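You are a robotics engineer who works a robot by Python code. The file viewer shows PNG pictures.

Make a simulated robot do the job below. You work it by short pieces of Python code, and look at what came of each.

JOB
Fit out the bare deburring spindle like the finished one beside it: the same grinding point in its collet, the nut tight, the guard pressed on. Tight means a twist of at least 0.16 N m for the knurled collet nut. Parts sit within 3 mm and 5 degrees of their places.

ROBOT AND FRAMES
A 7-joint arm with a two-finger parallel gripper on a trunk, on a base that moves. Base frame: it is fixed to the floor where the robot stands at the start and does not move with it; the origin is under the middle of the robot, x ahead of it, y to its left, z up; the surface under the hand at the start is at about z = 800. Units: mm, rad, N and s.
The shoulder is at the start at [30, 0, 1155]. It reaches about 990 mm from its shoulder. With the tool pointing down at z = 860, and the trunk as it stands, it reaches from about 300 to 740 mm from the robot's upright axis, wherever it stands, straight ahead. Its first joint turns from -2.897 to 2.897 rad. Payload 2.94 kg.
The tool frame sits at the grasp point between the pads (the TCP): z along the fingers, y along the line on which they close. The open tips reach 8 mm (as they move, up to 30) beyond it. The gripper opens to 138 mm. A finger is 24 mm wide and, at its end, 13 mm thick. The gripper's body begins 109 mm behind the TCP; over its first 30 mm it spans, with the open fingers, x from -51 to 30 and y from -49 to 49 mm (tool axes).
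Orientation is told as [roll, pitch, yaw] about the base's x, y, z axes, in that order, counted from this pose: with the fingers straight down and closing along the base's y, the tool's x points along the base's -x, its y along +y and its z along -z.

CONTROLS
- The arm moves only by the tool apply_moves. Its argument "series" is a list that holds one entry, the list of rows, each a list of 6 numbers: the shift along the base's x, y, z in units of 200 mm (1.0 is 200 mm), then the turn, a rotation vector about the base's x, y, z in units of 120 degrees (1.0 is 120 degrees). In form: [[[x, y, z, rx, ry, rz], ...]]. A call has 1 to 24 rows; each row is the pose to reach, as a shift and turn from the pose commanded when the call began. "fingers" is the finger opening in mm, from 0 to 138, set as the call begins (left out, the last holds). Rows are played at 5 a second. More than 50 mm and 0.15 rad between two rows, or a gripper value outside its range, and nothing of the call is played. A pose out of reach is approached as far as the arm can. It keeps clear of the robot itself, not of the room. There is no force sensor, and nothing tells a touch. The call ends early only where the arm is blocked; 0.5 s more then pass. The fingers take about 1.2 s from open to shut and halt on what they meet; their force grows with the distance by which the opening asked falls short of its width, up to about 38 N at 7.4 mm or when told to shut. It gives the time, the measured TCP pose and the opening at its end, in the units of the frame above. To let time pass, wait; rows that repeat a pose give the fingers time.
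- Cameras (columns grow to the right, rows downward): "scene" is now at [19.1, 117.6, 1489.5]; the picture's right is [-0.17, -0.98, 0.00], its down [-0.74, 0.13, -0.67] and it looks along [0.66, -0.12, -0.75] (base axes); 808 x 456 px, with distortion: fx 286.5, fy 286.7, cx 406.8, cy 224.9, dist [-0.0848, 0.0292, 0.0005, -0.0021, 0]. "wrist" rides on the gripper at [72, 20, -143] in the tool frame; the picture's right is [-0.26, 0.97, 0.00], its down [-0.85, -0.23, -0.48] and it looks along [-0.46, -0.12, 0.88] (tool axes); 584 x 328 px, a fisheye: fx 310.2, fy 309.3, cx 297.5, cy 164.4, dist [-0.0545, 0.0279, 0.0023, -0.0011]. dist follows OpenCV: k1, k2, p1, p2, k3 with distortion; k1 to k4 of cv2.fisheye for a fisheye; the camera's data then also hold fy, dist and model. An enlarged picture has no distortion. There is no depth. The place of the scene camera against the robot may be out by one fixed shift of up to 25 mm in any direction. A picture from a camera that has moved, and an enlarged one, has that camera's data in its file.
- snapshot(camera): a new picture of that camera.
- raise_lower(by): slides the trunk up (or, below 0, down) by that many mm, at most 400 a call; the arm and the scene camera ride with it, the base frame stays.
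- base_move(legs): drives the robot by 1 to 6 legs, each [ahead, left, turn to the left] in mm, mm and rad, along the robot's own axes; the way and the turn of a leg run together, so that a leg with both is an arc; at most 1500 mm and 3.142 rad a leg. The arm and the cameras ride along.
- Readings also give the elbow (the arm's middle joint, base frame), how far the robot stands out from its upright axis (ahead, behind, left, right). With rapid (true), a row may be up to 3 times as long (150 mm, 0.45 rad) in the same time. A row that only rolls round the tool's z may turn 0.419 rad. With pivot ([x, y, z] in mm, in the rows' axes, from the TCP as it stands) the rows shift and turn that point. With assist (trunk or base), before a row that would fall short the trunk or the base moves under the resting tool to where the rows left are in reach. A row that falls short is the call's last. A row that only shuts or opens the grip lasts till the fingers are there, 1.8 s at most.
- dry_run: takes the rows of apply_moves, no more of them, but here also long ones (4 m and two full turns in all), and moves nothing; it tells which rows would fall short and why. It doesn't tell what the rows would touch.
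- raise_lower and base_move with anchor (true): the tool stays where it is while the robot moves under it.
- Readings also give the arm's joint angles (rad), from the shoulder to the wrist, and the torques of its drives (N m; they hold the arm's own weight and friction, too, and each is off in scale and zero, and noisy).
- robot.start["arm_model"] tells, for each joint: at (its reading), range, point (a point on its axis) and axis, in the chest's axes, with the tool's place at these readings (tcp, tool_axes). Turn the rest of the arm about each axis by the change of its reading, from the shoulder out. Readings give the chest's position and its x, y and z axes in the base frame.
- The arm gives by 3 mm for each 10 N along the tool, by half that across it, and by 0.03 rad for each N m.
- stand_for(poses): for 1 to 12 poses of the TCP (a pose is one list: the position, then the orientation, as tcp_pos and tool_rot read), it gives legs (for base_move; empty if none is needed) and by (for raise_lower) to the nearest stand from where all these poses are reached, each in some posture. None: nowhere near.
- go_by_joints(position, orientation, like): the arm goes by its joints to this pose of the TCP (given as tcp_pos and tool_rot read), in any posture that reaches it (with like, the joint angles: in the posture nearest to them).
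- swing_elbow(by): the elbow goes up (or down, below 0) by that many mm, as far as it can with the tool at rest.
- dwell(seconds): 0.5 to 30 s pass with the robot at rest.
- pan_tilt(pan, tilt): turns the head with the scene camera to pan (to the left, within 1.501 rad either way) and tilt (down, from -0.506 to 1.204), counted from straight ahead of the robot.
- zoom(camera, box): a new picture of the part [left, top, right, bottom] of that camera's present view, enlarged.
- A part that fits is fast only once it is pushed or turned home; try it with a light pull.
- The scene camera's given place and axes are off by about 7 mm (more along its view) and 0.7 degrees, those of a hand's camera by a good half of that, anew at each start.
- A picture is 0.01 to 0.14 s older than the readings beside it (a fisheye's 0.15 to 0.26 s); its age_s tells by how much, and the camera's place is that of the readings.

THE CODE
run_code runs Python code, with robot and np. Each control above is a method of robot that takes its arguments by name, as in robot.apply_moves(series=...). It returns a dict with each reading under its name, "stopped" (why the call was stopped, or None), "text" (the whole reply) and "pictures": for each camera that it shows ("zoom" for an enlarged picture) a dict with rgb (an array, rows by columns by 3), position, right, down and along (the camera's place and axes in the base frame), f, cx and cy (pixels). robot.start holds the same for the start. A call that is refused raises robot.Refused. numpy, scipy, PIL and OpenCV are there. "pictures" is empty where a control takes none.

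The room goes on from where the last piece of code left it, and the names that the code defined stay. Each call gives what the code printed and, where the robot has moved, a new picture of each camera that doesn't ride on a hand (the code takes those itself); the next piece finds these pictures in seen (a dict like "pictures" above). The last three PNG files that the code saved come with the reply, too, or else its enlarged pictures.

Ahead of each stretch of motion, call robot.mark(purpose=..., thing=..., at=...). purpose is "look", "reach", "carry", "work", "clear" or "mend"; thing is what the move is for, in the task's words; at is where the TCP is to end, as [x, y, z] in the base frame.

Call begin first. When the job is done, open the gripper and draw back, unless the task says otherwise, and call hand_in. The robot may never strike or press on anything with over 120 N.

Request:
begin()

```text
The code runs in /workdir/runs/start0.
time_s: 0.0
tcp_pos: [446.5, 60.3, 1145.1]
tool_rot: [0.0, -0.001, -0.001]
opening: 137.8
joint angles: [-0.168, 0.129, -0.026, 1.799, 0.003, 1.213, 0.14]
joint torques: [0.14, -9.18, 0.34, -6.49, 0.02, 0.05, 0.13]
elbow: [107.6, 9.9, 1506.7]
trunk travel left (down, up): [-375.0, 79.0]
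robot x, y, heading: [1.2, -0.1, -0.003]
stands out: [497.0, 283.0, 283.0, 283.0]
chest position: [-0.5, -0.5, 1154.9]
chest axes: [[1.0, 0.0, 0.0], [0.0, 1.0, 0.0], [0.0, 0.0, 1.0]]
head pan, tilt: [-0.175, 0.843]
at 0 s; pictures: scene
```

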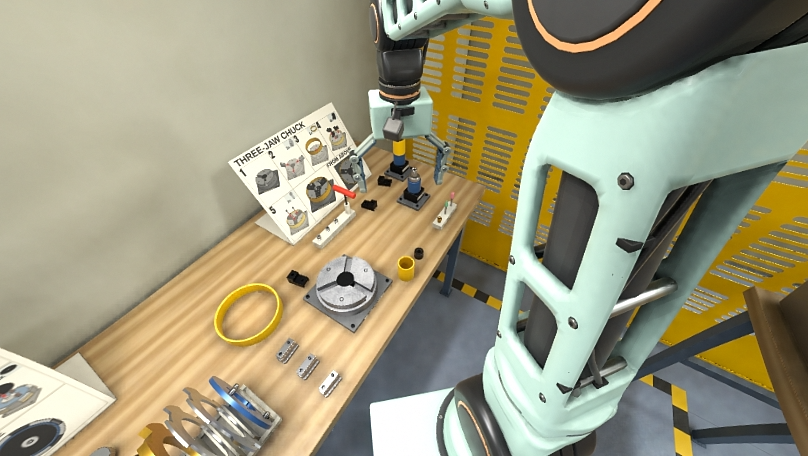

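```python
print(robot.start.keys())
print(robot.start['arm_model'])
from PIL import Image
def save(p,name): Image.fromarray(p['rgb']).save(name)
for k,v in robot.start['pictures']['scene'].items():
    if k!='rgb': print(k,v)
z1=robot.zoom(camera='scene',box=[360,125,480,235])
z2=robot.zoom(camera='scene',box=[370,190,490,290])
w=robot.snapshot(camera='wrist')
save(z1['pictures']['zoom'],'z1.png');save(z2['pictures']['zoom'],'z2.png');save(w['pictures']['wrist'],'w.png')
for k,v in z1['pictures']['zoom'].items():
    print(k,v if k!='rgb' else v.shape)
for k,v in w['pictures']['wrist'].items():
    print(k,v if k!='rgb' else v.shape)
print(z1['text'])
```

```text
dict_keys(['stopped', 'text', 'time_s', 'tcp_pos', 'tool_rot', 'opening', 'joint angles', 'joint torques', 'elbow', 'trunk travel left (down, up)', 'robot x, y, heading', 'stands out', 'chest position', 'chest axes', 'head pan, tilt', 'pictures', 'arm_model'])
{'at': [-0.16685, 0.12968, -0.02635, 1.79891, 0.00349, 1.213, 0.13945], 'range': [[-2.86234, 2.86234], [-1.46608, 2.05949], [-2.56563, 2.56563], [0.03491, 2.56563], [-2.86234, 2.86234], [-2.00713, 2.00713], [-3.00197, 3.00197]], 'point': [[30.0, 0.0, -140.0], [30.0, 0.0, 0.0], [43.8, 2.3, 107.1], [109.5, 12.5, 352.6], [225.2, 28.8, 345.4], [446.0, 59.8, 262.0], [446.0, 59.8, 192.0]], 'axis': [[0.0, 0.0, -1.0], [-0.1661, 0.9861, 0.0], [0.1275, 0.0215, 0.9916], [-0.1403, 0.9901, -0.0034], [0.9276, 0.1302, -0.3503], [-0.139, 0.9903, -0.0001], [0.0, -0.0001, -1.0]], 'slides': [False, False, False, False, False, False, False], 'tcp': [446.0, 59.8, -10.0], 'tool_axes': [[-1.0, 0.0, 0.0], [0.0, 1.0, -0.0001], [0.0, -0.0001, -1.0]]}
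position [  19.1  117.6 1489.5]
right [-0.1733 -0.9849  0.    ]
down [-0.7351  0.1293 -0.6655]
along [ 0.6555 -0.1153 -0.7464]
f 286.5
cx 406.8
cy 224.9
fy 286.7
dist [-0.0848  0.0292  0.0005 -0.0021  0.    ]
model radial
age_s 0.042
position [  19.1  117.6 1489.5]
right [-0.1733 -0.9849  0.    ]
down [-0.7351  0.1293 -0.6655]
along [ 0.6555 -0.1153 -0.7464]
f 1167.0
cx 348.3
cy 413.7
age_s 0.042
rgb (455, 808, 3)
position [ 371.9   79.8 1287.6]
right [2.616e-01 9.652e-01 5.000e-04]
down [ 0.8488 -0.2304  0.4759]
along [ 0.4595 -0.1241 -0.8795]
f 310.2
cx 297.5
cy 164.4
fy 309.3
dist [-0.0545  0.0279  0.0023 -0.0011]
model fisheye
age_s 0.2
rgb (328, 584, 3)
4.07 times; it has an f, cx and cy of its own
at 0 s; pictures: z1.png, z2.png, w.png
```

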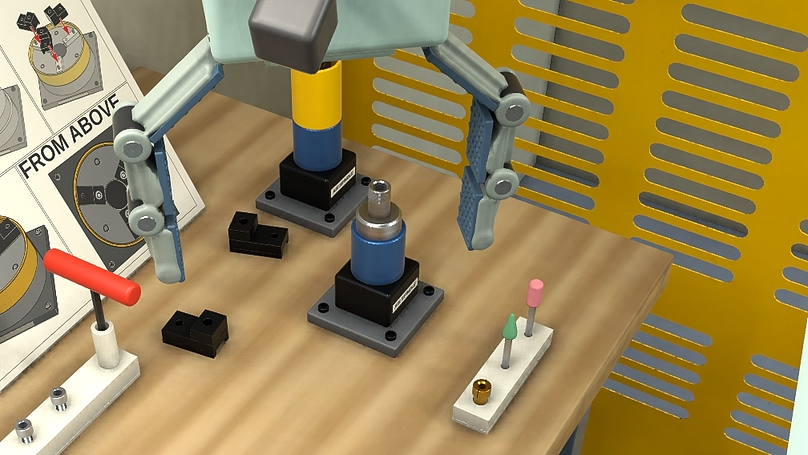

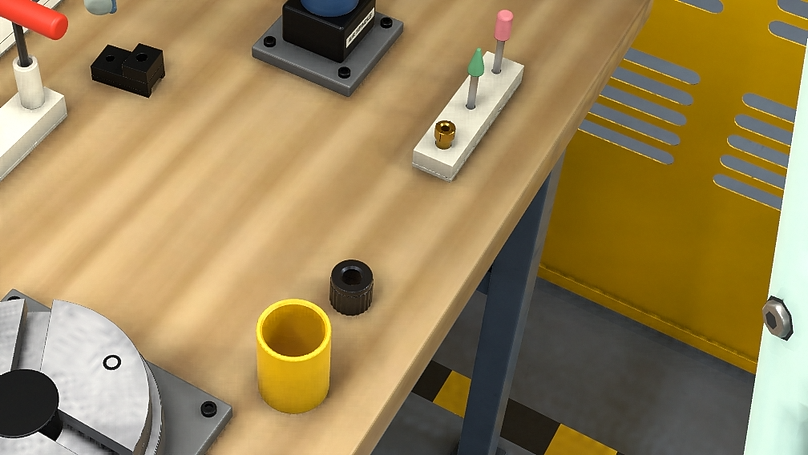

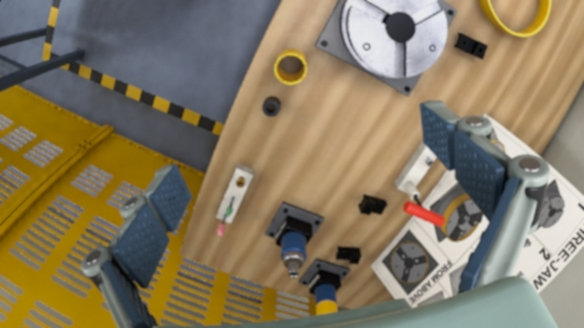

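```python
z1=robot.zoom(camera='scene',box=[420,180,475,235])
z2=robot.zoom(camera='scene',box=[385,155,445,215])
z3=robot.zoom(camera='wrist',box=[200,160,380,328])
save(z1['pictures']['zoom'],'z1.png');save(z2['pictures']['zoom'],'z2.png');save(z3['pictures']['zoom'],'z3.png')
for z in (z1,z2,z3):
    print({k:(v if k!='rgb' else v.shape) for k,v in z['pictures']['zoom'].items()})
```

```text
{'position': array([  19.1,  117.6, 1489.5]), 'right': array([-0.1733, -0.9849,  0.    ]), 'down': array([-0.7351,  0.1293, -0.6655]), 'along': array([ 0.6555, -0.1153, -0.7464]), 'f': 2354.3, 'cx': 66.9, 'cy': 371.5, 'age_s': 0.042, 'rgb': (455, 808, 3)}
{'position': array([  19.1,  117.6, 1489.5]), 'right': array([-0.1733, -0.9849,  0.    ]), 'down': array([-0.7351,  0.1293, -0.6655]), 'along': array([ 0.6555, -0.1153, -0.7464]), 'f': 2156.1, 'cx': 341.1, 'cy': 529.9, 'age_s': 0.042, 'rgb': (455, 808, 3)}
{'position': array([ 371.9,   79.8, 1287.6]), 'right': array([2.616e-01, 9.652e-01, 5.000e-04]), 'down': array([ 0.8488, -0.2304,  0.4759]), 'along': array([ 0.4595, -0.1241, -0.8795]), 'f': 862.3, 'cx': 318.0, 'cy': 30.2, 'age_s': 0.2, 'rgb': (584, 584, 3)}
at 0 s; pictures: z1.png, z2.png, z3.png
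```

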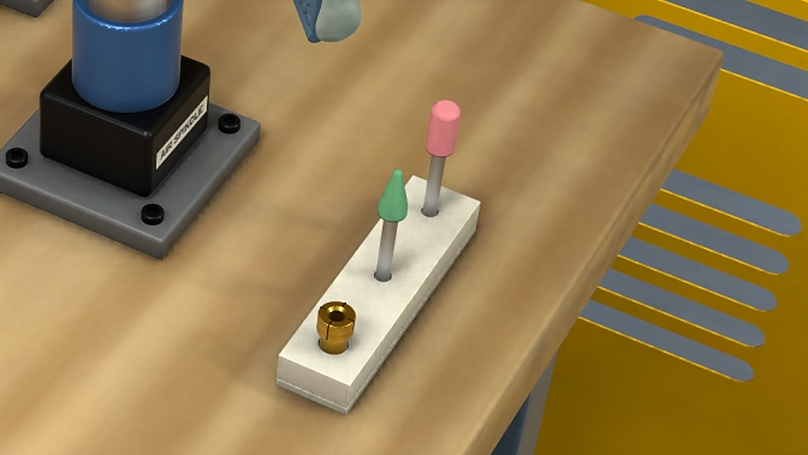

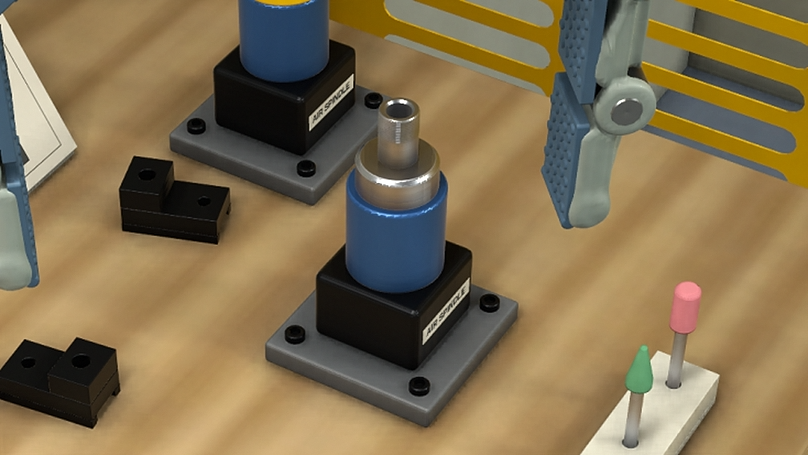

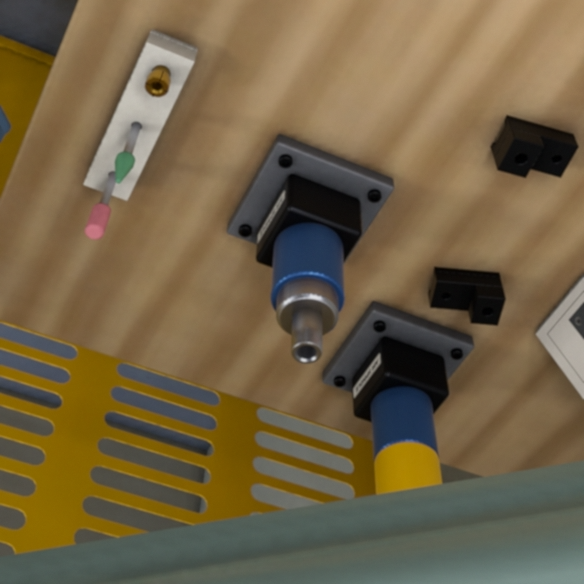

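```python
import cv2
def ray(p,u,v):
    f=p['f']; fy=p.get('fy',f)
    if 'dist' in p and p.get('model') is not None:
        K=np.array([[f,0,p['cx']],[0,fy,p['cy']],[0,0,1.]])
        pt=np.array([[[u,v]]],float)
        if p['model']=='fisheye': x,y=cv2.fisheye.undistortPoints(pt,K,np.array(p['dist'],float).reshape(4,1))[0,0]
        else: x,y=cv2.undistortPoints(pt,K,np.array(p['dist'],float))[0,0]
    else: x,y=(u-p['cx'])/f,(v-p['cy'])/fy
    d=np.array(p['right'])*x+np.array(p['down'])*y+np.array(p['along'])
    return np.array(p['position'],float),d/np.linalg.norm(d)
def proj(p,X):
    X=np.atleast_2d(np.array(X,float))-np.array(p['position'])
    c=np.stack([X@np.array(p['right']),X@np.array(p['down']),X@np.array(p['along'])],1)
    f=p['f']; fy=p.get('fy',f)
    K=np.array([[f,0,p['cx']],[0,fy,p['cy']],[0,0,1.]])
    if 'dist' in p and p.get('model') is not None:
        if p['model']=='fisheye': return cv2.fisheye.projectPoints(c.reshape(-1,1,3),np.zeros(3),np.zeros(3),K,np.array(p['dist'],float))[0].reshape(-1,2)
        return cv2.projectPoints(c,np.zeros(3),np.zeros(3),K,np.array(p['dist'],float))[0].reshape(-1,2)
    return np.stack([c[:,0]/c[:,2]*f+p['cx'],c[:,1]/c[:,2]*fy+p['cy']],1)
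def tri(*rs):
    A=np.zeros((3,3));b=np.zeros(3)
    for o,d in rs:
        M=np.eye(3)-np.outer(d,d);A+=M;b+=M@o
    X=np.linalg.solve(A,b)
    return X.round(1),[round(float(np.linalg.norm((np.eye(3)-np.outer(d,d))@(X-o))),1) for o,d in rs]
def onz(r,z):
    o,d=r; return (o+d*(z-o[2])/d[2]).round(1)
P1,P2,P3=[z['pictures']['zoom'] for z in (z1,z2,z3)]
print('spindle top',tri(ray(P2,398.5,108),ray(P3,306.5,352)))
print('collet top',tri(ray(P1,336,315),ray(P3,157,86)))
print('green tip',tri(ray(P1,398,171),ray(P3,119,182)))
print('pink tip',tri(ray(P1,446,108),ray(P3,94,232)))
print('screw a',tri(ray(P2,419,384),ray(P3,286,162)))
print('screw b',tri(ray(P2,294,332),ray(P3,374,196)))
print('screw c',tri(ray(P2,489,300),ray(P3,245,231)))
print('screw a2',tri(ray(P2,306,166),ray(P3,379,327)))
print('screw b2',tri(ray(P2,196,124),ray(P3,457,354)))
print('screw c2',tri(ray(P2,373,98),ray(P3,339,382)))
z4=robot.zoom(camera='scene',box=[385,235,440,290])
z5=robot.zoom(camera='wrist',box=[235,35,325,125])
P4,P5=[z['pictures']['zoom'] for z in (z4,z5)]
save(P4,'z1.png');save(P5,'z2.png')
```

```text
spindle top (array([884.7, -66.1, 820.1]), [2.6, 2.6])
collet top (array([ 641.9, -104. ,  794.2]), [1.7, 1.7])
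green tip (array([ 684.5, -138.8,  830.8]), [3.5, 3.5])
pink tip (array([ 717.1, -168.7,  833.3]), [4.8, 4.8])
screw a (array([763.5, -52.2, 742.5]), [0.2, 0.2])
screw b (array([824.5,   2.8, 730.1]), [2.2, 2.2])
screw c (array([ 827.5, -104.5,  734.6]), [2.3, 2.3])
screw a2 (array([1082. ,  -45.9,  627.9]), [1.1, 1.1])
screw b2 (array([1135.3,   22.3,  632.1]), [6.7, 6.7])
screw c2 (array([1190.4, -113.4,  594.5]), [3.7, 3.7])
at 0 s; pictures: z1.png, z2.png
```

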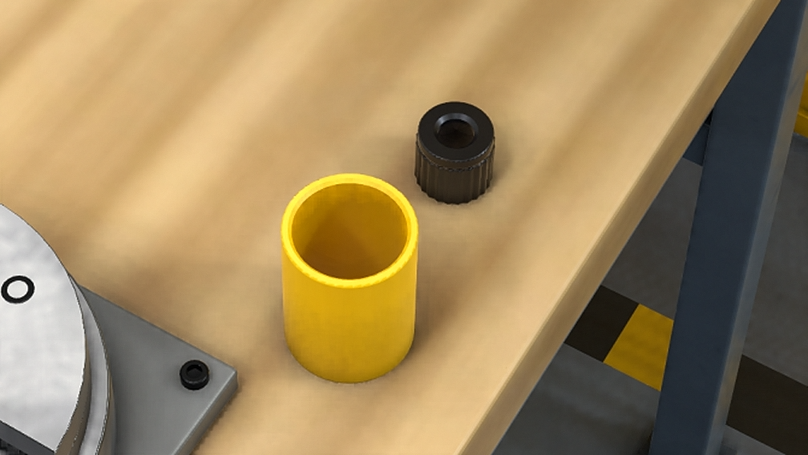

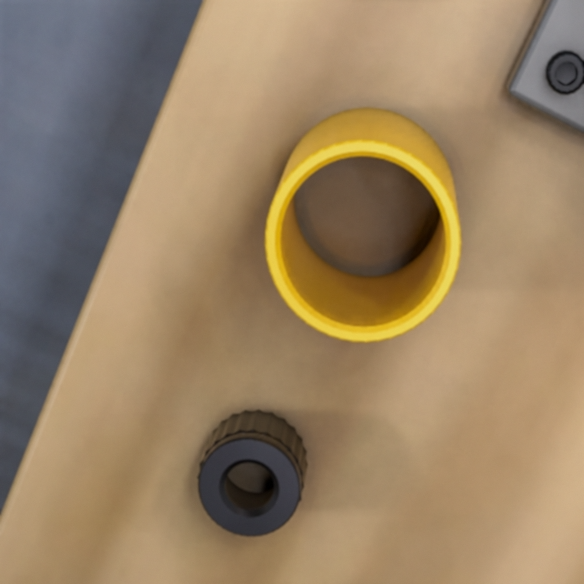

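```python
print('guard top',tri(ray(P4,350,230),ray(P5,363,241)))
print('nut top',tri(ray(P4,456,131),ray(P5,250,486)))
print('chuck screw',tri(ray(P4,194,372),ray(P5,567,72)))
for nm,a,b,z in [('screw a',(419,384),(286,162),812),('b',(294,332),(374,196),812),('c',(489,300),(245,231),812),('a2',(306,166),(379,327),812),('b2',(196,124),(457,354),812),('c2',(373,98),(339,382),812),('top',(398.5,108),(306.5,352),930)]:
    print(nm,onz(ray(P2,*a),z),onz(ray(P3,*b),z))
print('collet',onz(ray(P1,336,315),830),onz(ray(P3,157,86),830))
print('green hole',onz(ray(P1,383,276),815),onz(ray(P3,136,126),815))
print('pink hole',onz(ray(P1,430,211),815),onz(ray(P3,112,175),815))
print('guard bottom',onz(ray(P4,349,335),800),onz(ray(P5,369,197),800))
print('nut bottom',onz(ray(P4,454,175),800),onz(ray(P5,258,457),800))
print({k:(v if k!='rgb' else v.shape) for k,v in P4.items()});print({k:(v if k!='rgb' else v.shape) for k,v in P5.items()})
S=robot.snapshot(camera='scene')['pictures']['scene']
for uv in [(487,186),(310,456),(440,262)]: print(onz(ray(S,*uv),800))
Image.fromarray(S['rgb']).resize((1616,912),Image.LANCZOS).save('s.png')
```

```text
guard top (array([449. ,  46.7, 847. ]), [2.6, 2.6])
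nut top (array([512.7,  -4.1, 804.3]), [1.6, 1.6])
chuck screw (array([429.3, 103.6, 808. ]), [3.6, 3.6])
screw a [694.3 -36.6 812. ] [713.5 -35.2 812. ]
b [737.6  13.2 812. ] [758.  16. 812.]
c [743.3 -79.6 812. ] [764.8 -80.7 812. ]
a2 [855.1 -11.8 812. ] [883.7 -10.  812. ]
b2 [897.8  37.6 812. ] [928.7  42.4 812. ]
c2 [903.4 -54.5 812. ] [935.5 -55.2 812. ]
top [740.7 -33.9 930. ] [765.6 -33.8 930. ]
collet [609.  -90.9 830. ] [622.9 -92.3 830. ]
green hole [ 639.8 -119.4  815. ] [ 656.9 -122.2  815. ]
pink hole [ 672.3 -148.   815. ] [ 690.7 -152.7  815. ]
guard bottom [438.4  46.3 800. ] [447.1  50.7 800. ]
nut bottom [497.   -1.9 800. ] [506.4   1.5 800. ]
{'position': array([  19.1,  117.6, 1489.5]), 'right': array([-0.1733, -0.9849,  0.    ]), 'down': array([-0.7351,  0.1293, -0.6655]), 'along': array([ 0.6555, -0.1153, -0.7464]), 'f': 2358.0, 'cx': 356.2, 'cy': -83.2, 'age_s': 0.042, 'rgb': (455, 808, 3)}
{'position': array([ 371.9,   79.8, 1287.6]), 'right': array([2.616e-01, 9.652e-01, 5.000e-04]), 'down': array([ 0.8488, -0.2304,  0.4759]), 'along': array([ 0.4595, -0.1241, -0.8795]), 'f': 1776.0, 'cx': 402.1, 'cy': 811.5, 'age_s': 0.2, 'rgb': (584, 584, 3)}
[ 763.3 -315.5  800. ]
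[ 68.8 297.6 800. ]
[466.2 -58.8 800. ]
at 0 s; pictures: s.png
```

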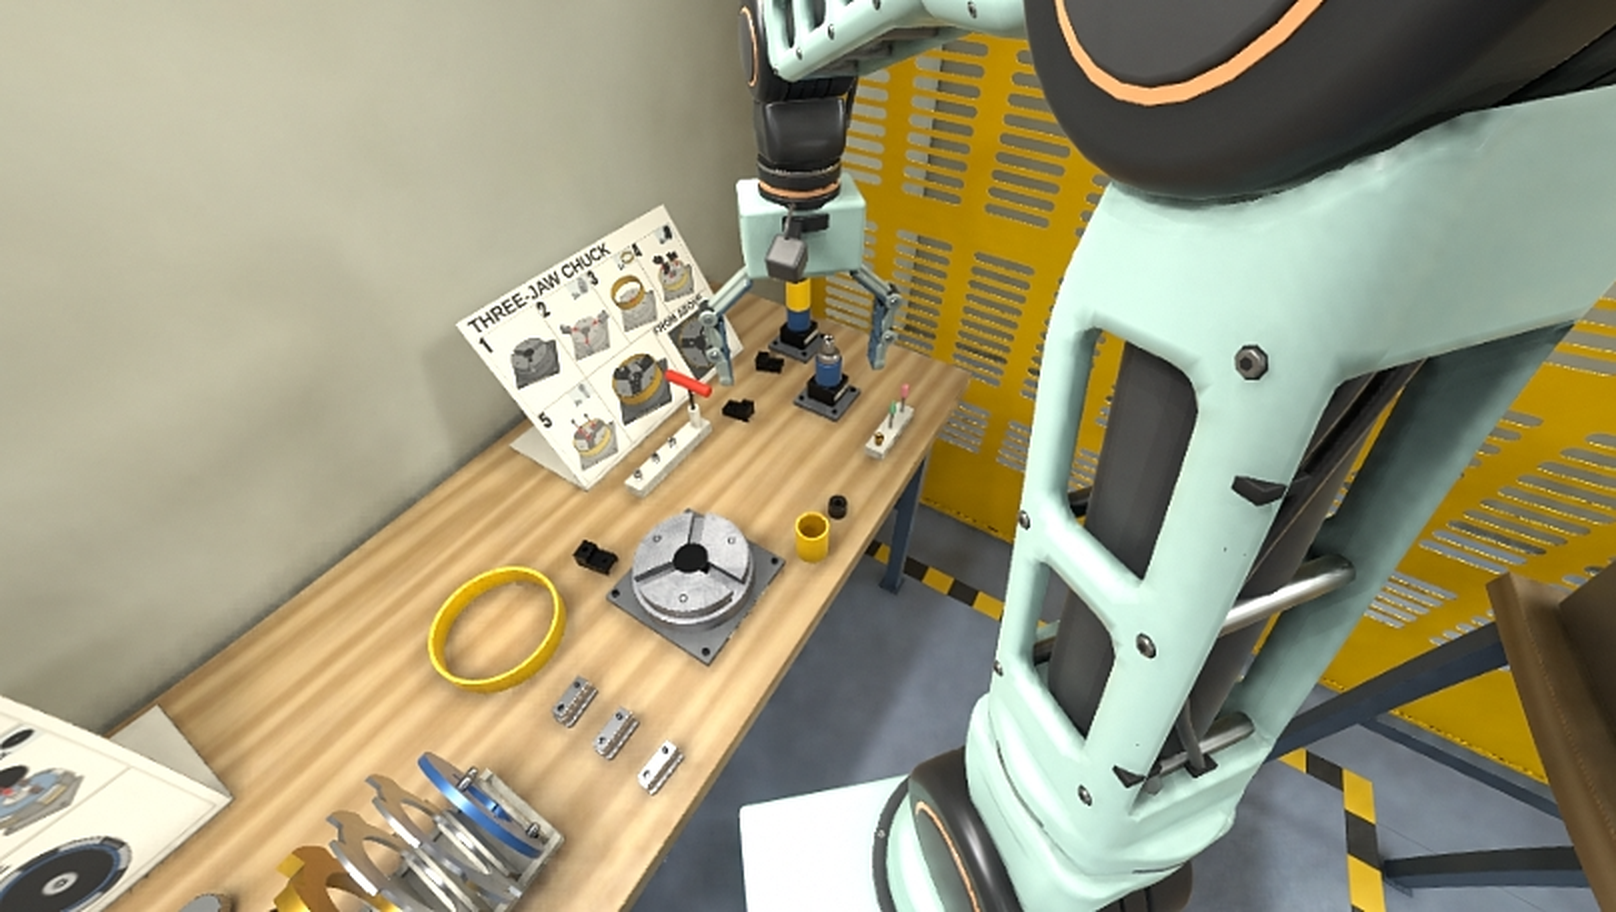

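```python
for nm,uv,z in [('leg foot',(447,294),0),('leg top',(455,240),700),('base corner',(370,403),200),('base corner',(370,403),300),('base edge',(450,389),250),('tape1',(470,292),0),('tape2',(675,392),0),('tape3',(682,450),0),('fence foot',(480,258),0),('blue leg',(693,436),0),('blueleg2',(640,372),0)]:
    print(nm,onz(ray(S,*uv),z))
W=w['pictures']['wrist']
for nm,uv,z in [('blue leg',(82,54),0),('tape',(50,60),0),('tape',(215,127),0),('fence',(108,130),0)]:
    print(nm,onz(ray(W,*uv),z))
poses=[[755,-33,1060,0,0,0],[755,-33,930,0,0,0],[620,-92,830,0,0,0],[505,0,815,0,0,0],[447,48,840,0,0,0],[690,-150,850,0,0,0]]
r=robot.stand_for(poses=poses);print(r['text'])
Image.fromarray(W['rgb']).resize((1168,656),Image.LANCZOS).save('s.png')
```

```text
leg foot [ 761.7 -248.7    0. ]
leg top [ 612.5 -160.   700. ]
base corner [247.7 224.2 200. ]
base corner [230.  215.9 300. ]
base edge [232.6 -92.3 250. ]
tape1 [ 749.8 -384.     0. ]
tape2 [   49.5 -1196.4     0. ]
tape3 [ -138.1 -1048.3     0. ]
fence foot [ 969.  -522.4    0. ]
blue leg [ -106.  -1135.6     0. ]
blueleg2 [  159.  -1090.8     0. ]
blue leg [ 163.3 -968.8    0. ]
tape [   88.4 -1207.1     0. ]
tape [ 757.7 -414.9    0. ]
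fence [ 590.4 -998.2    0. ]
legs: [[225.0, -150.0, 0.0]]
by: 0.0
at 0 s; pictures: scene, s.png
```

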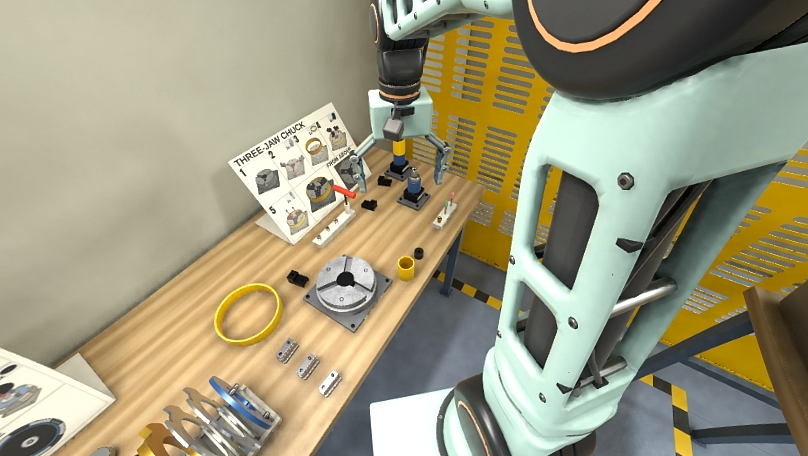

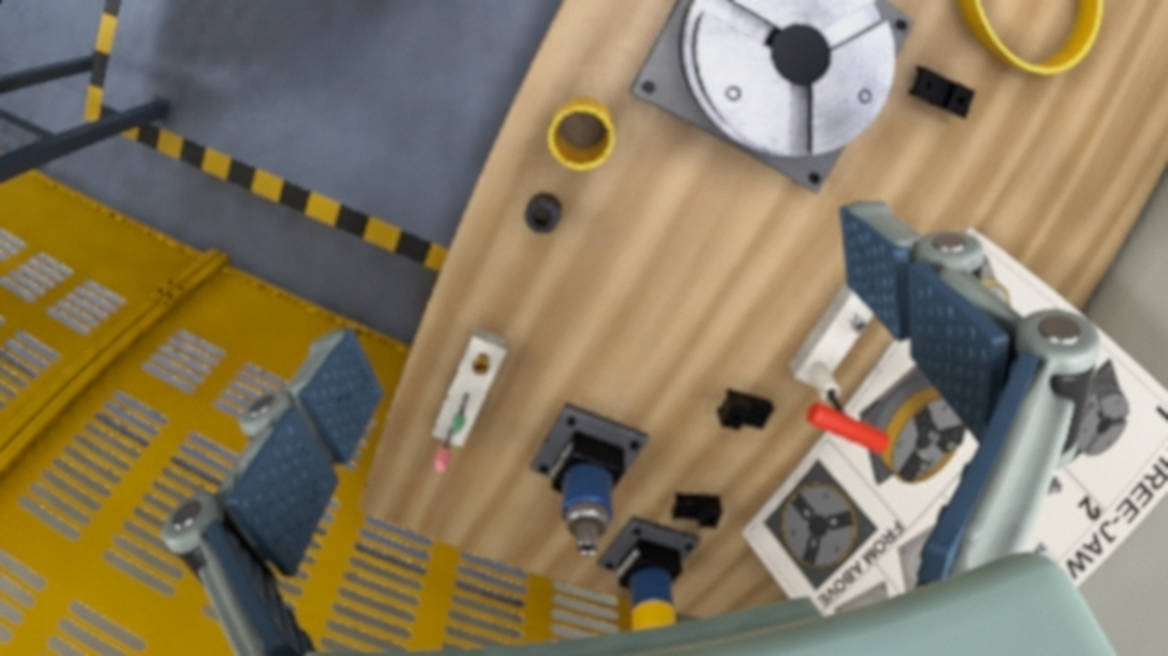

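```python
start_pics=dict(P1=P1,P2=P2,P3=P3,P4=P4,P5=P5,S=S,W=W)
robot.mark(purpose='reach',thing='collet',at=[636,-105,1145])
r=robot.base_move(legs=[[190,-165,0]])
print(r['text'])
w=robot.snapshot(camera='wrist');W1=w['pictures']['wrist']
Image.fromarray(W1['rgb']).resize((1168,656),Image.LANCZOS).save('s.png')
```

```text
time_s: 2.3
tcp_pos: [640.0, -100.4, 1145.8]
tool_rot: [0.002, 0.001, 0.003]
opening: 137.8
joint angles: [-0.168, 0.129, -0.026, 1.799, 0.003, 1.213, 0.14]
joint torques: [0.33, -8.81, 0.4, -6.23, 0.06, 0.07, 0.08]
elbow: [302.1, -147.7, 1506.1]
trunk travel left (down, up): [-375.0, 79.0]
robot x, y, heading: [192.3, -161.7, 0.007]
stands out: [497.0, 283.0, 283.0, 283.0]
chest position: [193.8, -162.1, 1155.8]
chest axes: [[1.0, 0.0026, -0.0001], [-0.0026, 1.0, 0.0001], [0.0001, -0.0001, 1.0]]
head pan, tilt: [-0.175, 0.843]
at 2 s; pictures: scene, s.png
```

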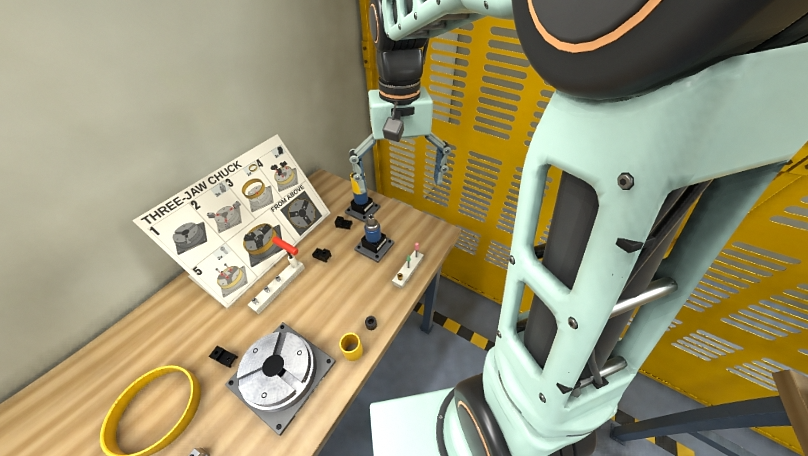

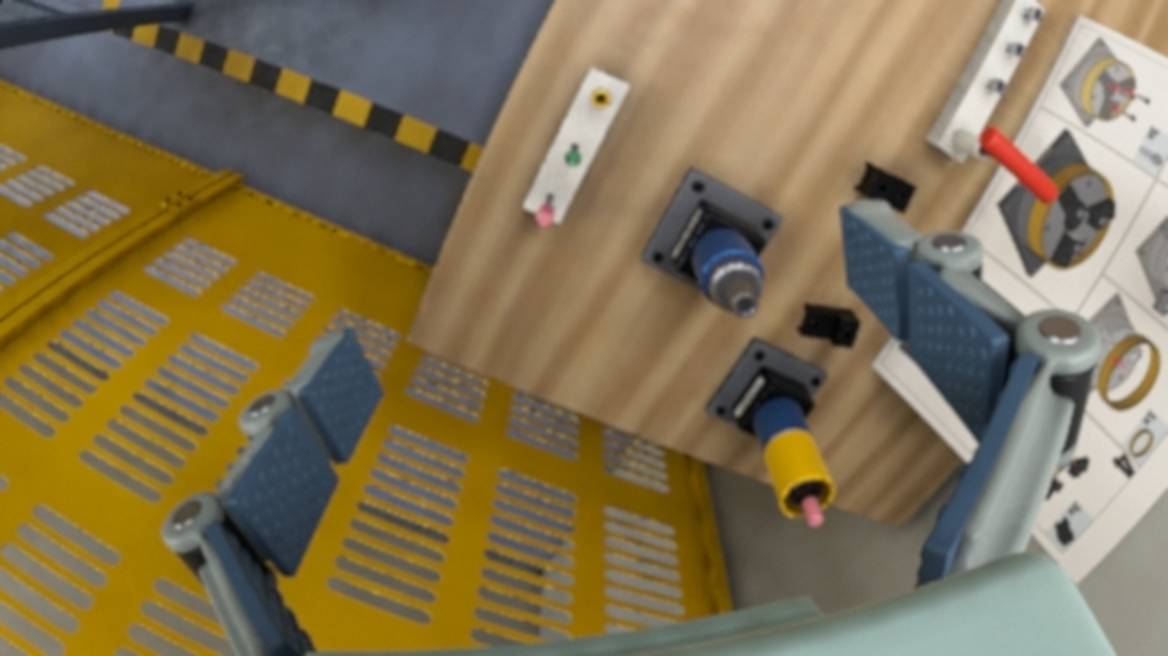

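```python
def Z(cam,box,name=None):
    p=robot.zoom(camera=cam,box=box)['pictures']['zoom']
    if name: save(p,name)
    return p
S1=seen['scene']
A1=Z('wrist',[345,160,445,270],'z1.png')
A2=Z('wrist',[315,75,405,165],'z2.png')
A3=Z('wrist',[245,28,335,118],'z3.png')
```

```text
at 2 s; pictures: z1.png, z2.png, z3.png
```

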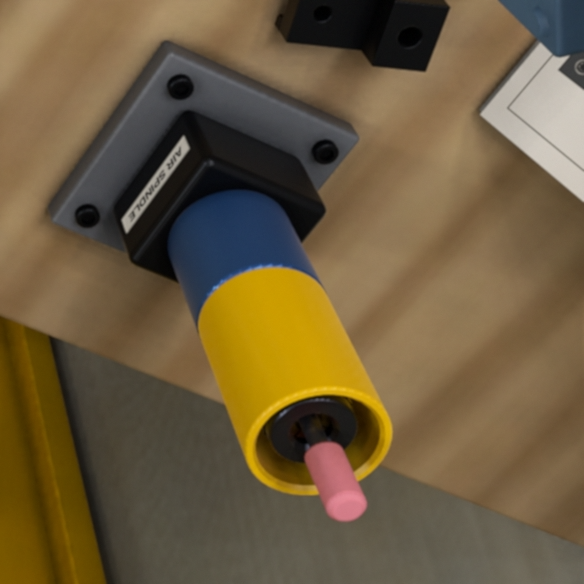

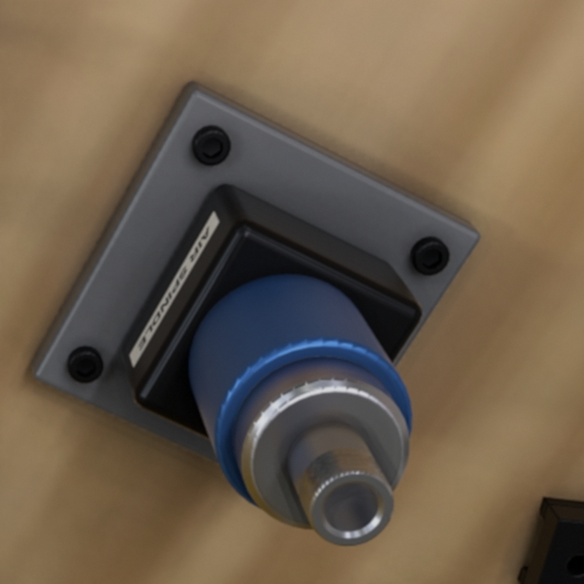

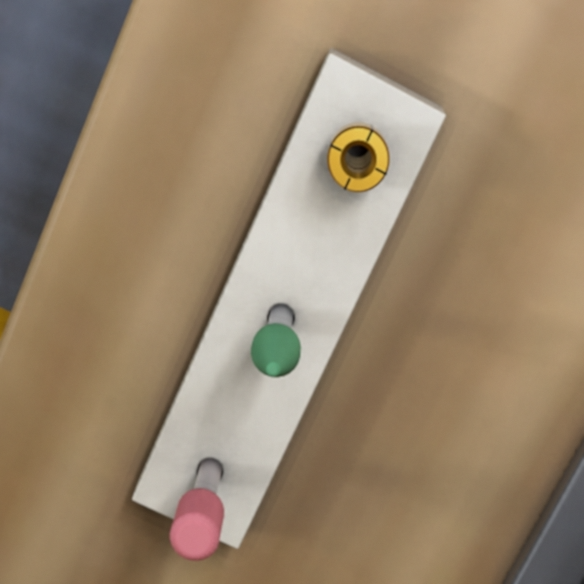

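```python
B1=Z('scene',[335,160,395,262],'z1.png')
B2=Z('scene',[380,236,435,291],'z2.png')
B3=Z('scene',[330,310,385,365],'z3.png')
```

```text
at 2 s; pictures: z1.png, z2.png, z3.png
```

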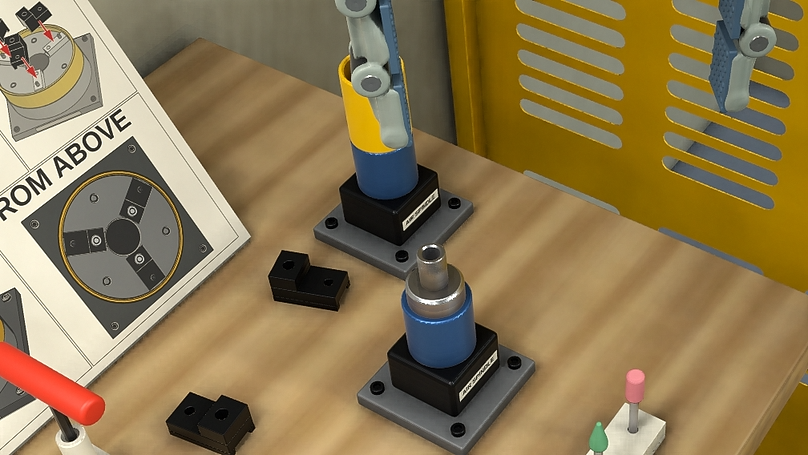

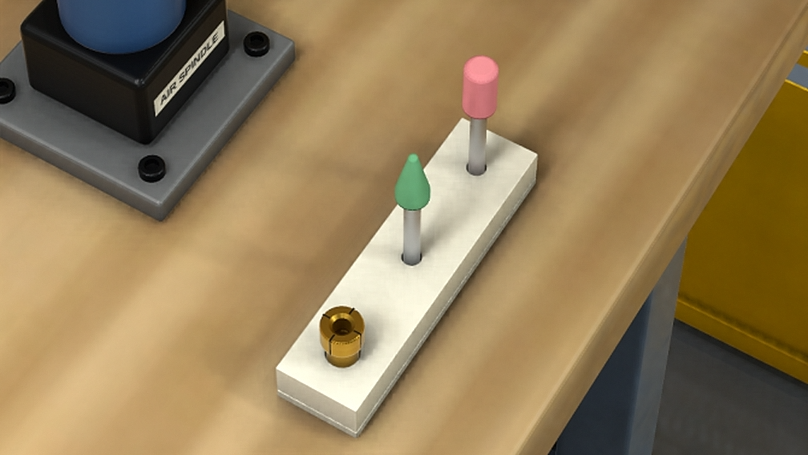

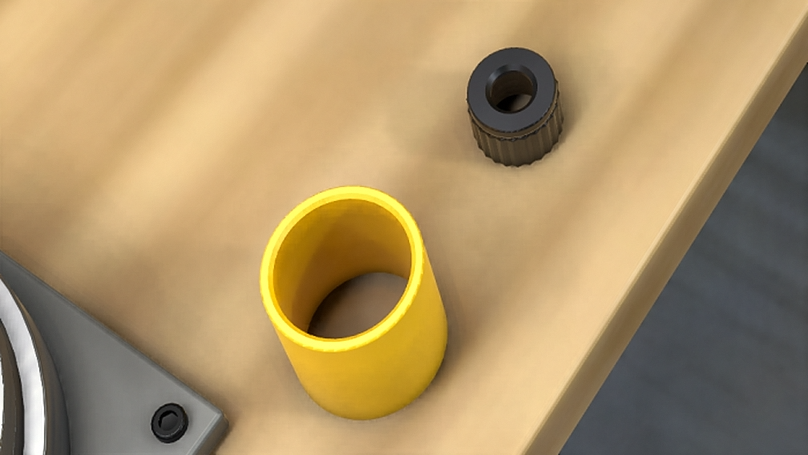

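```python
from scipy.optimize import least_squares
from scipy.spatial.transform import Rotation as Rot
OBS=[]  # (cam, stop, pic, name, u, v, sigma_px)
def add(cam,stop,pic,d,s=1.5):
    pc={k:v for k,v in pic.items() if k!='rgb'}
    for n,(u,v) in d.items(): OBS.append((cam,stop,pc,n,u,v,s))
add('scene',0,P1,dict(collet=(336,315),ghole=(383,275),phole=(430,211),ptop=(446,108),gtip=(398,171),sa=(152,212),sb=(17,155),sc=(229,121),h1=(278,354),h2=(349,385),h3=(480,201),h4=(415,175)))
add('scene',0,P2,dict(sp=(398.5,108),sa=(419,384),sb=(294,332),sc=(489,300),sa2=(306,166),sb2=(196,124),sc2=(373,98)))
add('scene',0,P4,dict(guard=(350,230),nut=(456,131),cs=(194,372)))
add('wrist',0,P3,dict(sp=(306.5,352),collet=(157,86),gtip=(119,181),ptop=(94,231),sa=(286,162),sb=(374,196),sc=(245,231),sa2=(379,327),sb2=(457,354),sc2=(339,382),ghole=(136,126),h4=(126,200),h3=(83,184)),1.0)
add('wrist',0,P5,dict(guard=(363,241),nut=(250,486),cs=(567,72)))
add('wrist',1,A1,dict(sa2=(180,87),sb2=(325,152),sc2=(87,216),ptop2=(346,505),guard2=(318,441)))
add('wrist',1,A2,dict(sa=(211,146),sb=(430,257),sc=(85,365),sp=(351,509)))
add('wrist',1,A3,dict(collet=(358.5,159),ghole=(281,317),phole=(209.5,471),gtip=(273,368),ptop=(195,536),h1=(445,116),h2=(331,52),h3=(132,498),h4=(238,548)))
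add('scene',1,B1,dict(sp=(431,253),sa=(458,429),sb=(377,386),sc=(514,361),sa2=(402,255),sb2=(331,222),sc2=(454,202)),1.0)
add('scene',1,B2,dict(collet=(342,324),ghole=(411.5,258),phole=(477,168),ptop=(481,68),gtip=(414,156),sa=(151,166),sc=(256,42),h1=(277,370),h2=(358,411),h3=(537,154),h4=(463,119)))
add('scene',1,B3,dict(guard=(342,268),nut=(512,89),cs=(169,421)))
def corr(pc,m,n=None):
    R=np.stack([pc['right'],pc['down'],pc['along']],1).astype(float)
    U,_,Vt=np.linalg.svd(R);R=U@Vt
    o=np.array(pc['position'],float)+R@m[:3]; R=R@Rot.from_rotvec(m[3:]).as_matrix()
    if n is not None:
        o=o+n[:3]; R=Rot.from_rotvec(n[3:]).as_matrix()@R
    q=dict(pc);q.update(position=o,right=R[:,0],down=R[:,1],along=R[:,2]);return q
BA={}
def solve(extra=None,verbose=True):
    names=sorted({o[3] for o in OBS if sum(1 for p in OBS if p[3]==o[3])>1 or o[3] in BA.get('keep',())})
    stops=sorted({(o[0],o[1]) for o in OBS})
    obs=[o for o in OBS if o[3] in names]
    X0=[]
    for n in names:
        if n in BA.get('pts',{}): X0.append(BA['pts'][n])
        else: X0.append(tri(*[ray(o[2],o[4],o[5]) for o in obs if o[3]==n])[0])
    x0=np.concatenate([np.zeros(12+6*len(stops)),np.ravel(X0)])
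    def unpack(x):
        m={'scene':x[:6],'wrist':x[6:12]}
        ns={s:x[12+6*i:18+6*i] for i,s in enumerate(stops)}
        k=12+6*len(stops)
        return m,ns,{n:x[k+3*i:k+3*i+3] for i,n in enumerate(names)}
    def res(x):
        m,ns,pts=unpack(x);r=[];cache={}
        for cam,stop,pc,n,u,v,s in obs:
            if id(pc) not in cache: cache[id(pc)]=corr(pc,m[cam],ns[(cam,stop)])
            r+=list((proj(cache[id(pc)],pts[n])[0]-[u,v])/s)
        r+=list(m['scene']/[12,12,12,.008,.008,.008])+list(m['wrist']/[2.5,2.5,3,.005,.005,.005])
        for s in stops: r+=list(ns[s]/[.7,.7,.7,.0015,.0015,.0015])
        if extra: r+=list(extra(pts))
        return np.array(r)
    sol=least_squares(res,x0,x_scale='jac',loss='soft_l1',f_scale=2)
    m,ns,pts=unpack(sol.x);BA.update(m=m,ns=ns,pts=pts)
    sd=np.sqrt(np.diag(np.linalg.pinv(sol.jac.T@sol.jac)));sm,sn,sp_=unpack(sd)
    if verbose:
        np.set_printoptions(suppress=True,precision=4,linewidth=150)
        print('rms',np.sqrt(np.mean(sol.fun**2)));print(m,sm)
        for n in names: print(n,pts[n].round(1),sp_[n].round(1))
        for i,o in enumerate(obs):
            e=sol.fun[2*i:2*i+2]
            if np.abs(e).max()>2.5: print('big',o[0],o[1],o[3],e.round(1))
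def extra(p):
    r=[]
    for n in ['sb','sc','sa2','sb2','sc2']: r.append((p[n][2]-p['sa'][2])/0.2)
    for n in ['h2','h3','h4','ghole','phole']: r.append((p[n][2]-p['h1'][2])/0.3)
    r+=list((p['sp'][:2]-(p['sb'][:2]+p['sc'][:2])/2)/0.2)
    r+=list((p['ptop'][:2]-p['phole'][:2])/0.7)
    return r
solve(extra)
```

```text
rms 0.38546145905666657
{'scene': array([ -5.9989,   2.2087, -25.0147,   0.0128,   0.0014,  -0.0033]), 'wrist': array([-0.1989,  0.283 ,  1.0519,  0.0012, -0.0009, -0.0012])} {'scene': array([3.2342, 3.4558, 3.5194, 0.0033, 0.0031, 0.0031]), 'wrist': array([2.4561, 2.4576, 3.0331, 0.0028, 0.0028, 0.003 ])}
collet [620.9 -91.6 833. ] [3.1 2.8 3.6]
cs [428.9 105.9 815.2] [3.  2.8 3.9]
ghole [ 654.9 -121.5  816.2] [3.2 2.9 3.7]
gtip [ 654.7 -121.4  875. ] [3.1 2.8 3.6]
guard [446.8  49.5 859.5] [2.9 2.7 3.8]
h1 [618.6 -68.8 816.2] [3.1 2.8 3.7]
h2 [597.5 -92.5 816.2] [3.1 2.8 3.7]
h3 [ 691.1 -174.1  816.2] [3.2 3.  3.7]
h4 [ 711.9 -150.6  816.1] [3.3 3.  3.7]
nut [506.4   0.3 825. ] [3.  2.8 3.9]
phole [ 689.1 -151.4  816.1] [3.2 2.9 3.7]
ptop [ 688.9 -151.2  873.5] [3.2 2.9 3.6]
sa [711.1 -35.6 813.3] [3.2 2.9 3.8]
sa2 [880.2 -10.1 813.3] [3.8 3.  3.8]
sb [756.2  15.7 813.3] [3.3 2.9 3.8]
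sb2 [925.   41.6 813.3] [4.  3.1 3.8]
sc [762.6 -80.6 813.3] [3.3 2.9 3.8]
sc2 [931.6 -54.8 813.3] [4.  3.1 3.8]
sp [759.4 -32.5 934.7] [3.3 2.9 3.4]
at 2 s; pictures: none, as the robot has not moved
```

```python
def C(p,cam,stop=None):
    q=corr(p,BA['m'][cam],BA['ns'].get((cam,stop)));return q
def circ(c,d,n=72,ax=None):
    t=np.linspace(0,2*np.pi,n)
    P=np.stack([np.cos(t),np.sin(t),0*t],1)*d/2
    if ax is not None:
        ax=np.array(ax,float)/np.linalg.norm(ax);P=P@Rot.align_vectors([ax],[[0,0,1]])[0].as_matrix().T
    return np.array(c,float)+P
def overlay(q,circles,name,scale=2,crop=None):
    im=cv2.resize(q['rgb'],None,fx=scale,fy=scale,interpolation=cv2.INTER_CUBIC).copy()
    for i,cc in enumerate(circles):
        uv=(proj(q,circ(*cc[:2],n=48,ax=cc[2] if len(cc)>2 else None))+0.5)*scale-0.5
        col=[(255,0,0),(0,255,0),(0,255,255),(255,0,255),(255,255,255)][i%5]
        for a in uv: cv2.circle(im,tuple(np.round(a*16).astype(int)),16,col,-1,cv2.LINE_AA,4)
    if crop: im=im[crop[1]*scale:crop[3]*scale,crop[0]*scale:crop[2]*scale]
    Image.fromarray(im).save(name)
pt=BA['pts']
def at(n,z): return [pt[n][0],pt[n][1],z]
def diam(q,a,b,z): return np.linalg.norm(onz(ray(q,*a),z)-onz(ray(q,*b),z))
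def zax(q,uv,xy,r=0):
    # height where the ray passes the near side (radius r) of an upright axis
    o,d=ray(q,*uv);h=d[:2];t=((np.array(xy[:2])-o[:2])@h)/(h@h)-r/np.linalg.norm(h);return round(o[2]+t*d[2],1)
a2=C(A2,'wrist',1);a3=C(A3,'wrist',1);b1=C(B1,'scene',1);b2=C(B2,'scene',1);b3=C(B3,'scene',1);p5=C(P5,'wrist',0);p2=C(P2,'scene',0);a1=C(A1,'wrist',1)
print('nose od',diam(a2,(309,509),(393,509),934.7),'bore',diam(a2,(324,509),(379,509),934.7))
print('collet',diam(a3,(328,159),(389,159),833),'chamfer',diam(a3,(341,159),(376,159),833))
print('pink',diam(a3,(170,533),(221,533),872))
print('nut',diam(p5,(198,486),(302,486),825),diam(p5,(220,486),(280,486),825),'guard',diam(p5,(265,241),(461,241),859.5),diam(p5,(280,241),(446,241),859.5))
print('guard bottom',zax(b3,(366,419),pt['guard'],22),'nut bottom',zax(b3,(520,166),pt['nut'],13.5))
print('nose base',zax(p2,(398,173),pt['sp'],9),'collar top',zax(p2,(398,182),pt['sp'],18),'collar bottom',zax(p2,(397,209),pt['sp'],19),'blue bottom',zax(p2,(395,293),pt['sp'],22))
print('pink bottom',zax(b2,(479,118),pt['ptop'],6))
ref=(pt['sb2']+pt['sc2'])/2;print(ref,'ref pink top',zax(a1,(346,505),ref),'ref guard top',zax(a1,(318,441),ref),'nut top',zax(a1,(313,428),ref),'guard bot',zax(a1,(255,267),ref,22))
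B4=Z('scene',[355,208,390,243]);B5=Z('scene',[390,262,412,288])
overlay(C(B4,'scene',1),[(at('sp',934.7),17),(at('sp',934.7),11),(at('sp',908),17),(at('sp',908),38),(at('sp',892),44)],'z1.png')
overlay(C(B5,'scene',1),[(at('collet',833),15),(at('collet',824),15),(at('collet',816.2),11)],'z2.png')
```

```text
nose od 18.120154524727443 bore 11.910499569707396
collet 14.699659860010387 chamfer 8.489994110716435
pink 12.515989773086272
nut 27.969447616998092 16.15549442140351 guard 45.67734668301127 38.64324002979045
guard bottom 807.2 nut bottom 799.2
nose base 906.3 collar top 908.3 collar bottom 894.0 blue bottom 847.1
pink bottom 853.3
[928.3245  -6.5926 813.3008] ref pink top 980.2 ref guard top 954.1 nut top 948.5 guard bot 893.9
at 2 s; pictures: z1.png, z2.png
```

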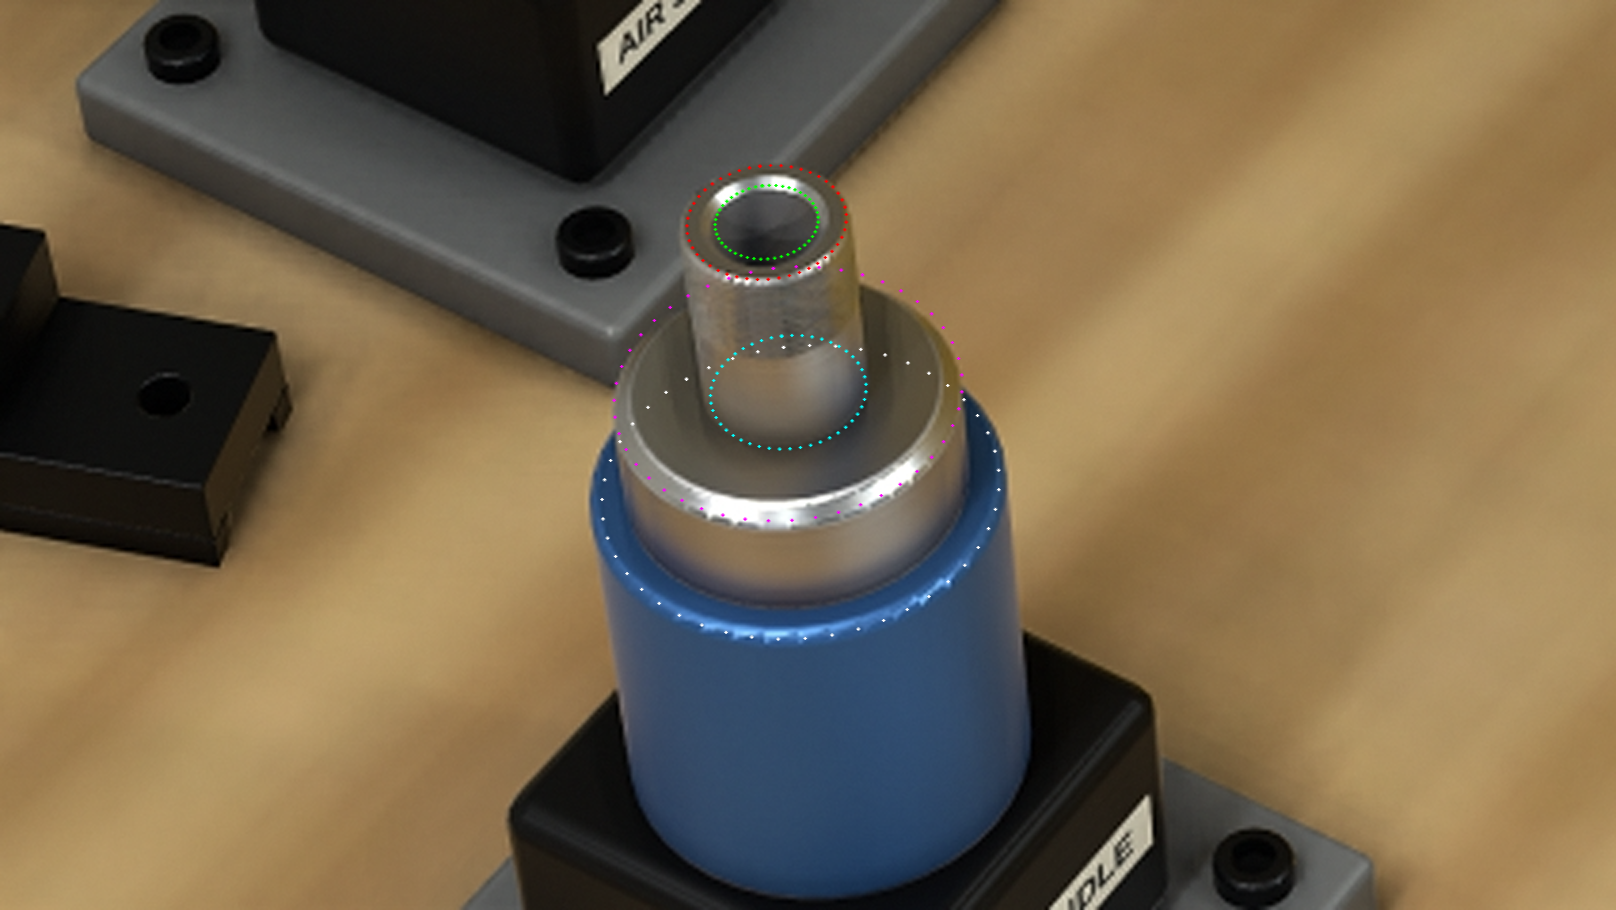

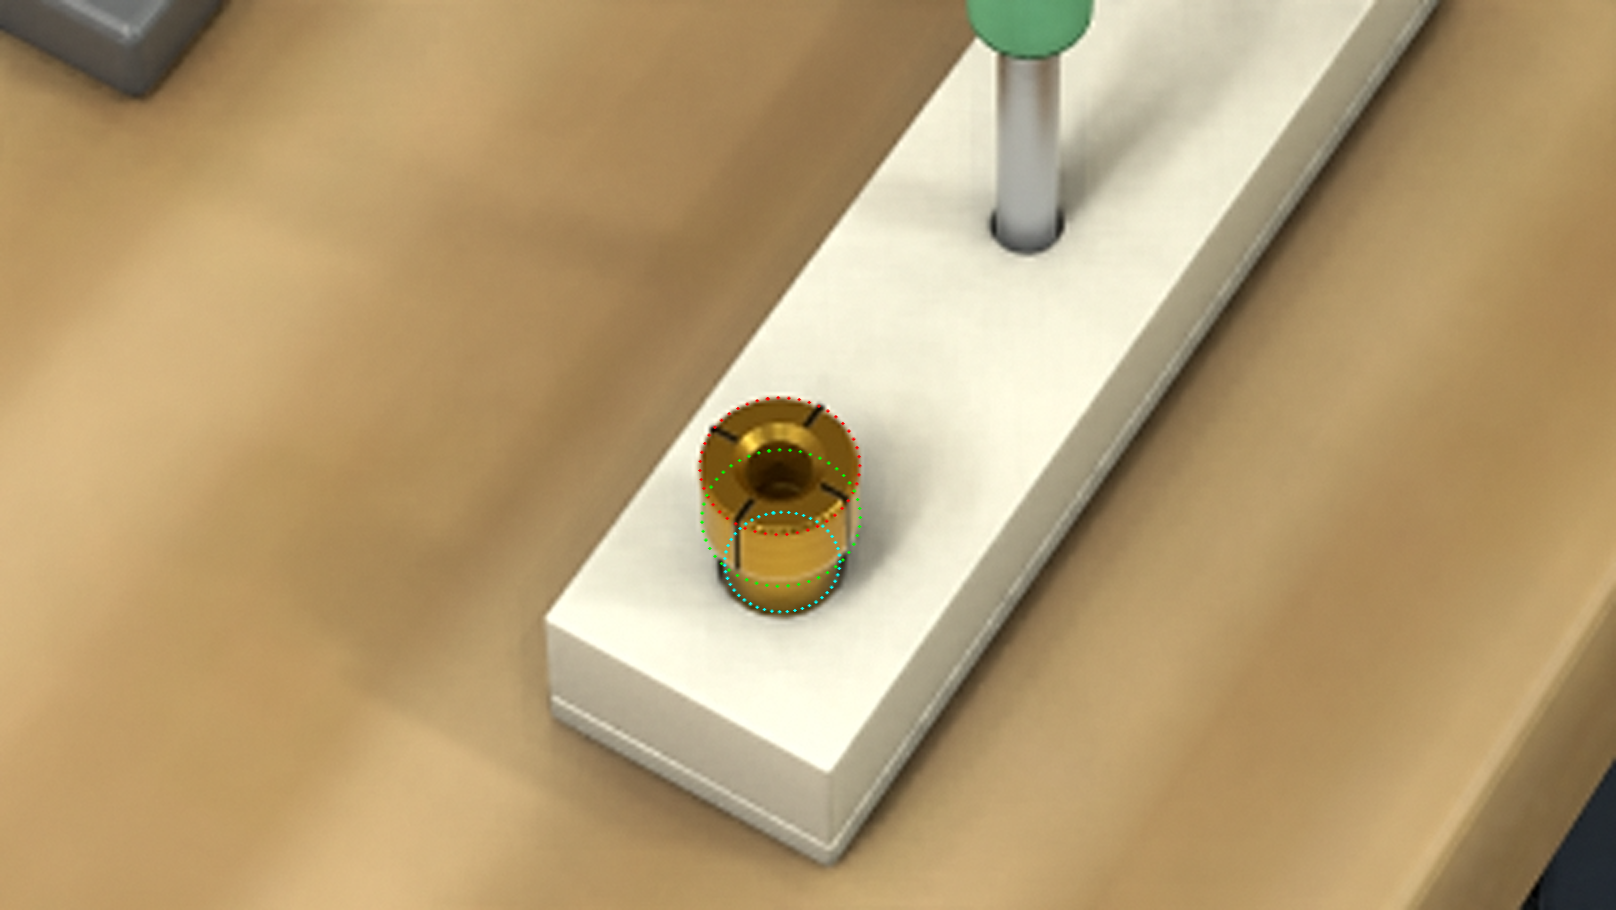

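```python
R0=np.diag([-1.,1,-1])
def toolR(rot): return Rot.from_euler('xyz',rot).as_matrix()@R0
cur=r
def T2B(rd,P): return np.array(rd['tcp_pos'])+np.atleast_2d(P)@toolR(rd['tool_rot']).T
F1=Z('wrist',[405,90,475,180]);F2=Z('wrist',[130,155,205,245])
def dots(q,P,name,scale=2):
    im=cv2.resize(q['rgb'],None,fx=scale,fy=scale,interpolation=cv2.INTER_CUBIC).copy()
    for a in (proj(q,P)+0.5)*scale-0.5: cv2.circle(im,tuple(np.round(a*16).astype(int)),32,(255,0,0),-1,cv2.LINE_AA,4)
    Image.fromarray(im).save(name)
P=[[x,y,z] for x in (-12,0,12) for y in (-69,69) for z in (8,0,-10,-20)]
dots(C(F1,'wrist'),T2B(cur,P),'z1.png');dots(C(F2,'wrist'),T2B(cur,P),'z2.png')
F3=Z('scene',[335,130,460,200]);dots(C(F3,'scene'),T2B(cur,P),'z3.png')
Rt=toolR(cur['tool_rot'])
print(Rt.T@(F1['position']-cur['tcp_pos']),Rt.T@F1['right'],Rt.T@F1['down'],Rt.T@F1['along'])
```

```text
[  73.9845   19.6058 -142.0872] [-0.2639  0.9646  0.0008] [-0.848  -0.2316 -0.4767] [-0.4596 -0.1264  0.8791]
at 2 s; pictures: z1.png, z2.png, z3.png
```

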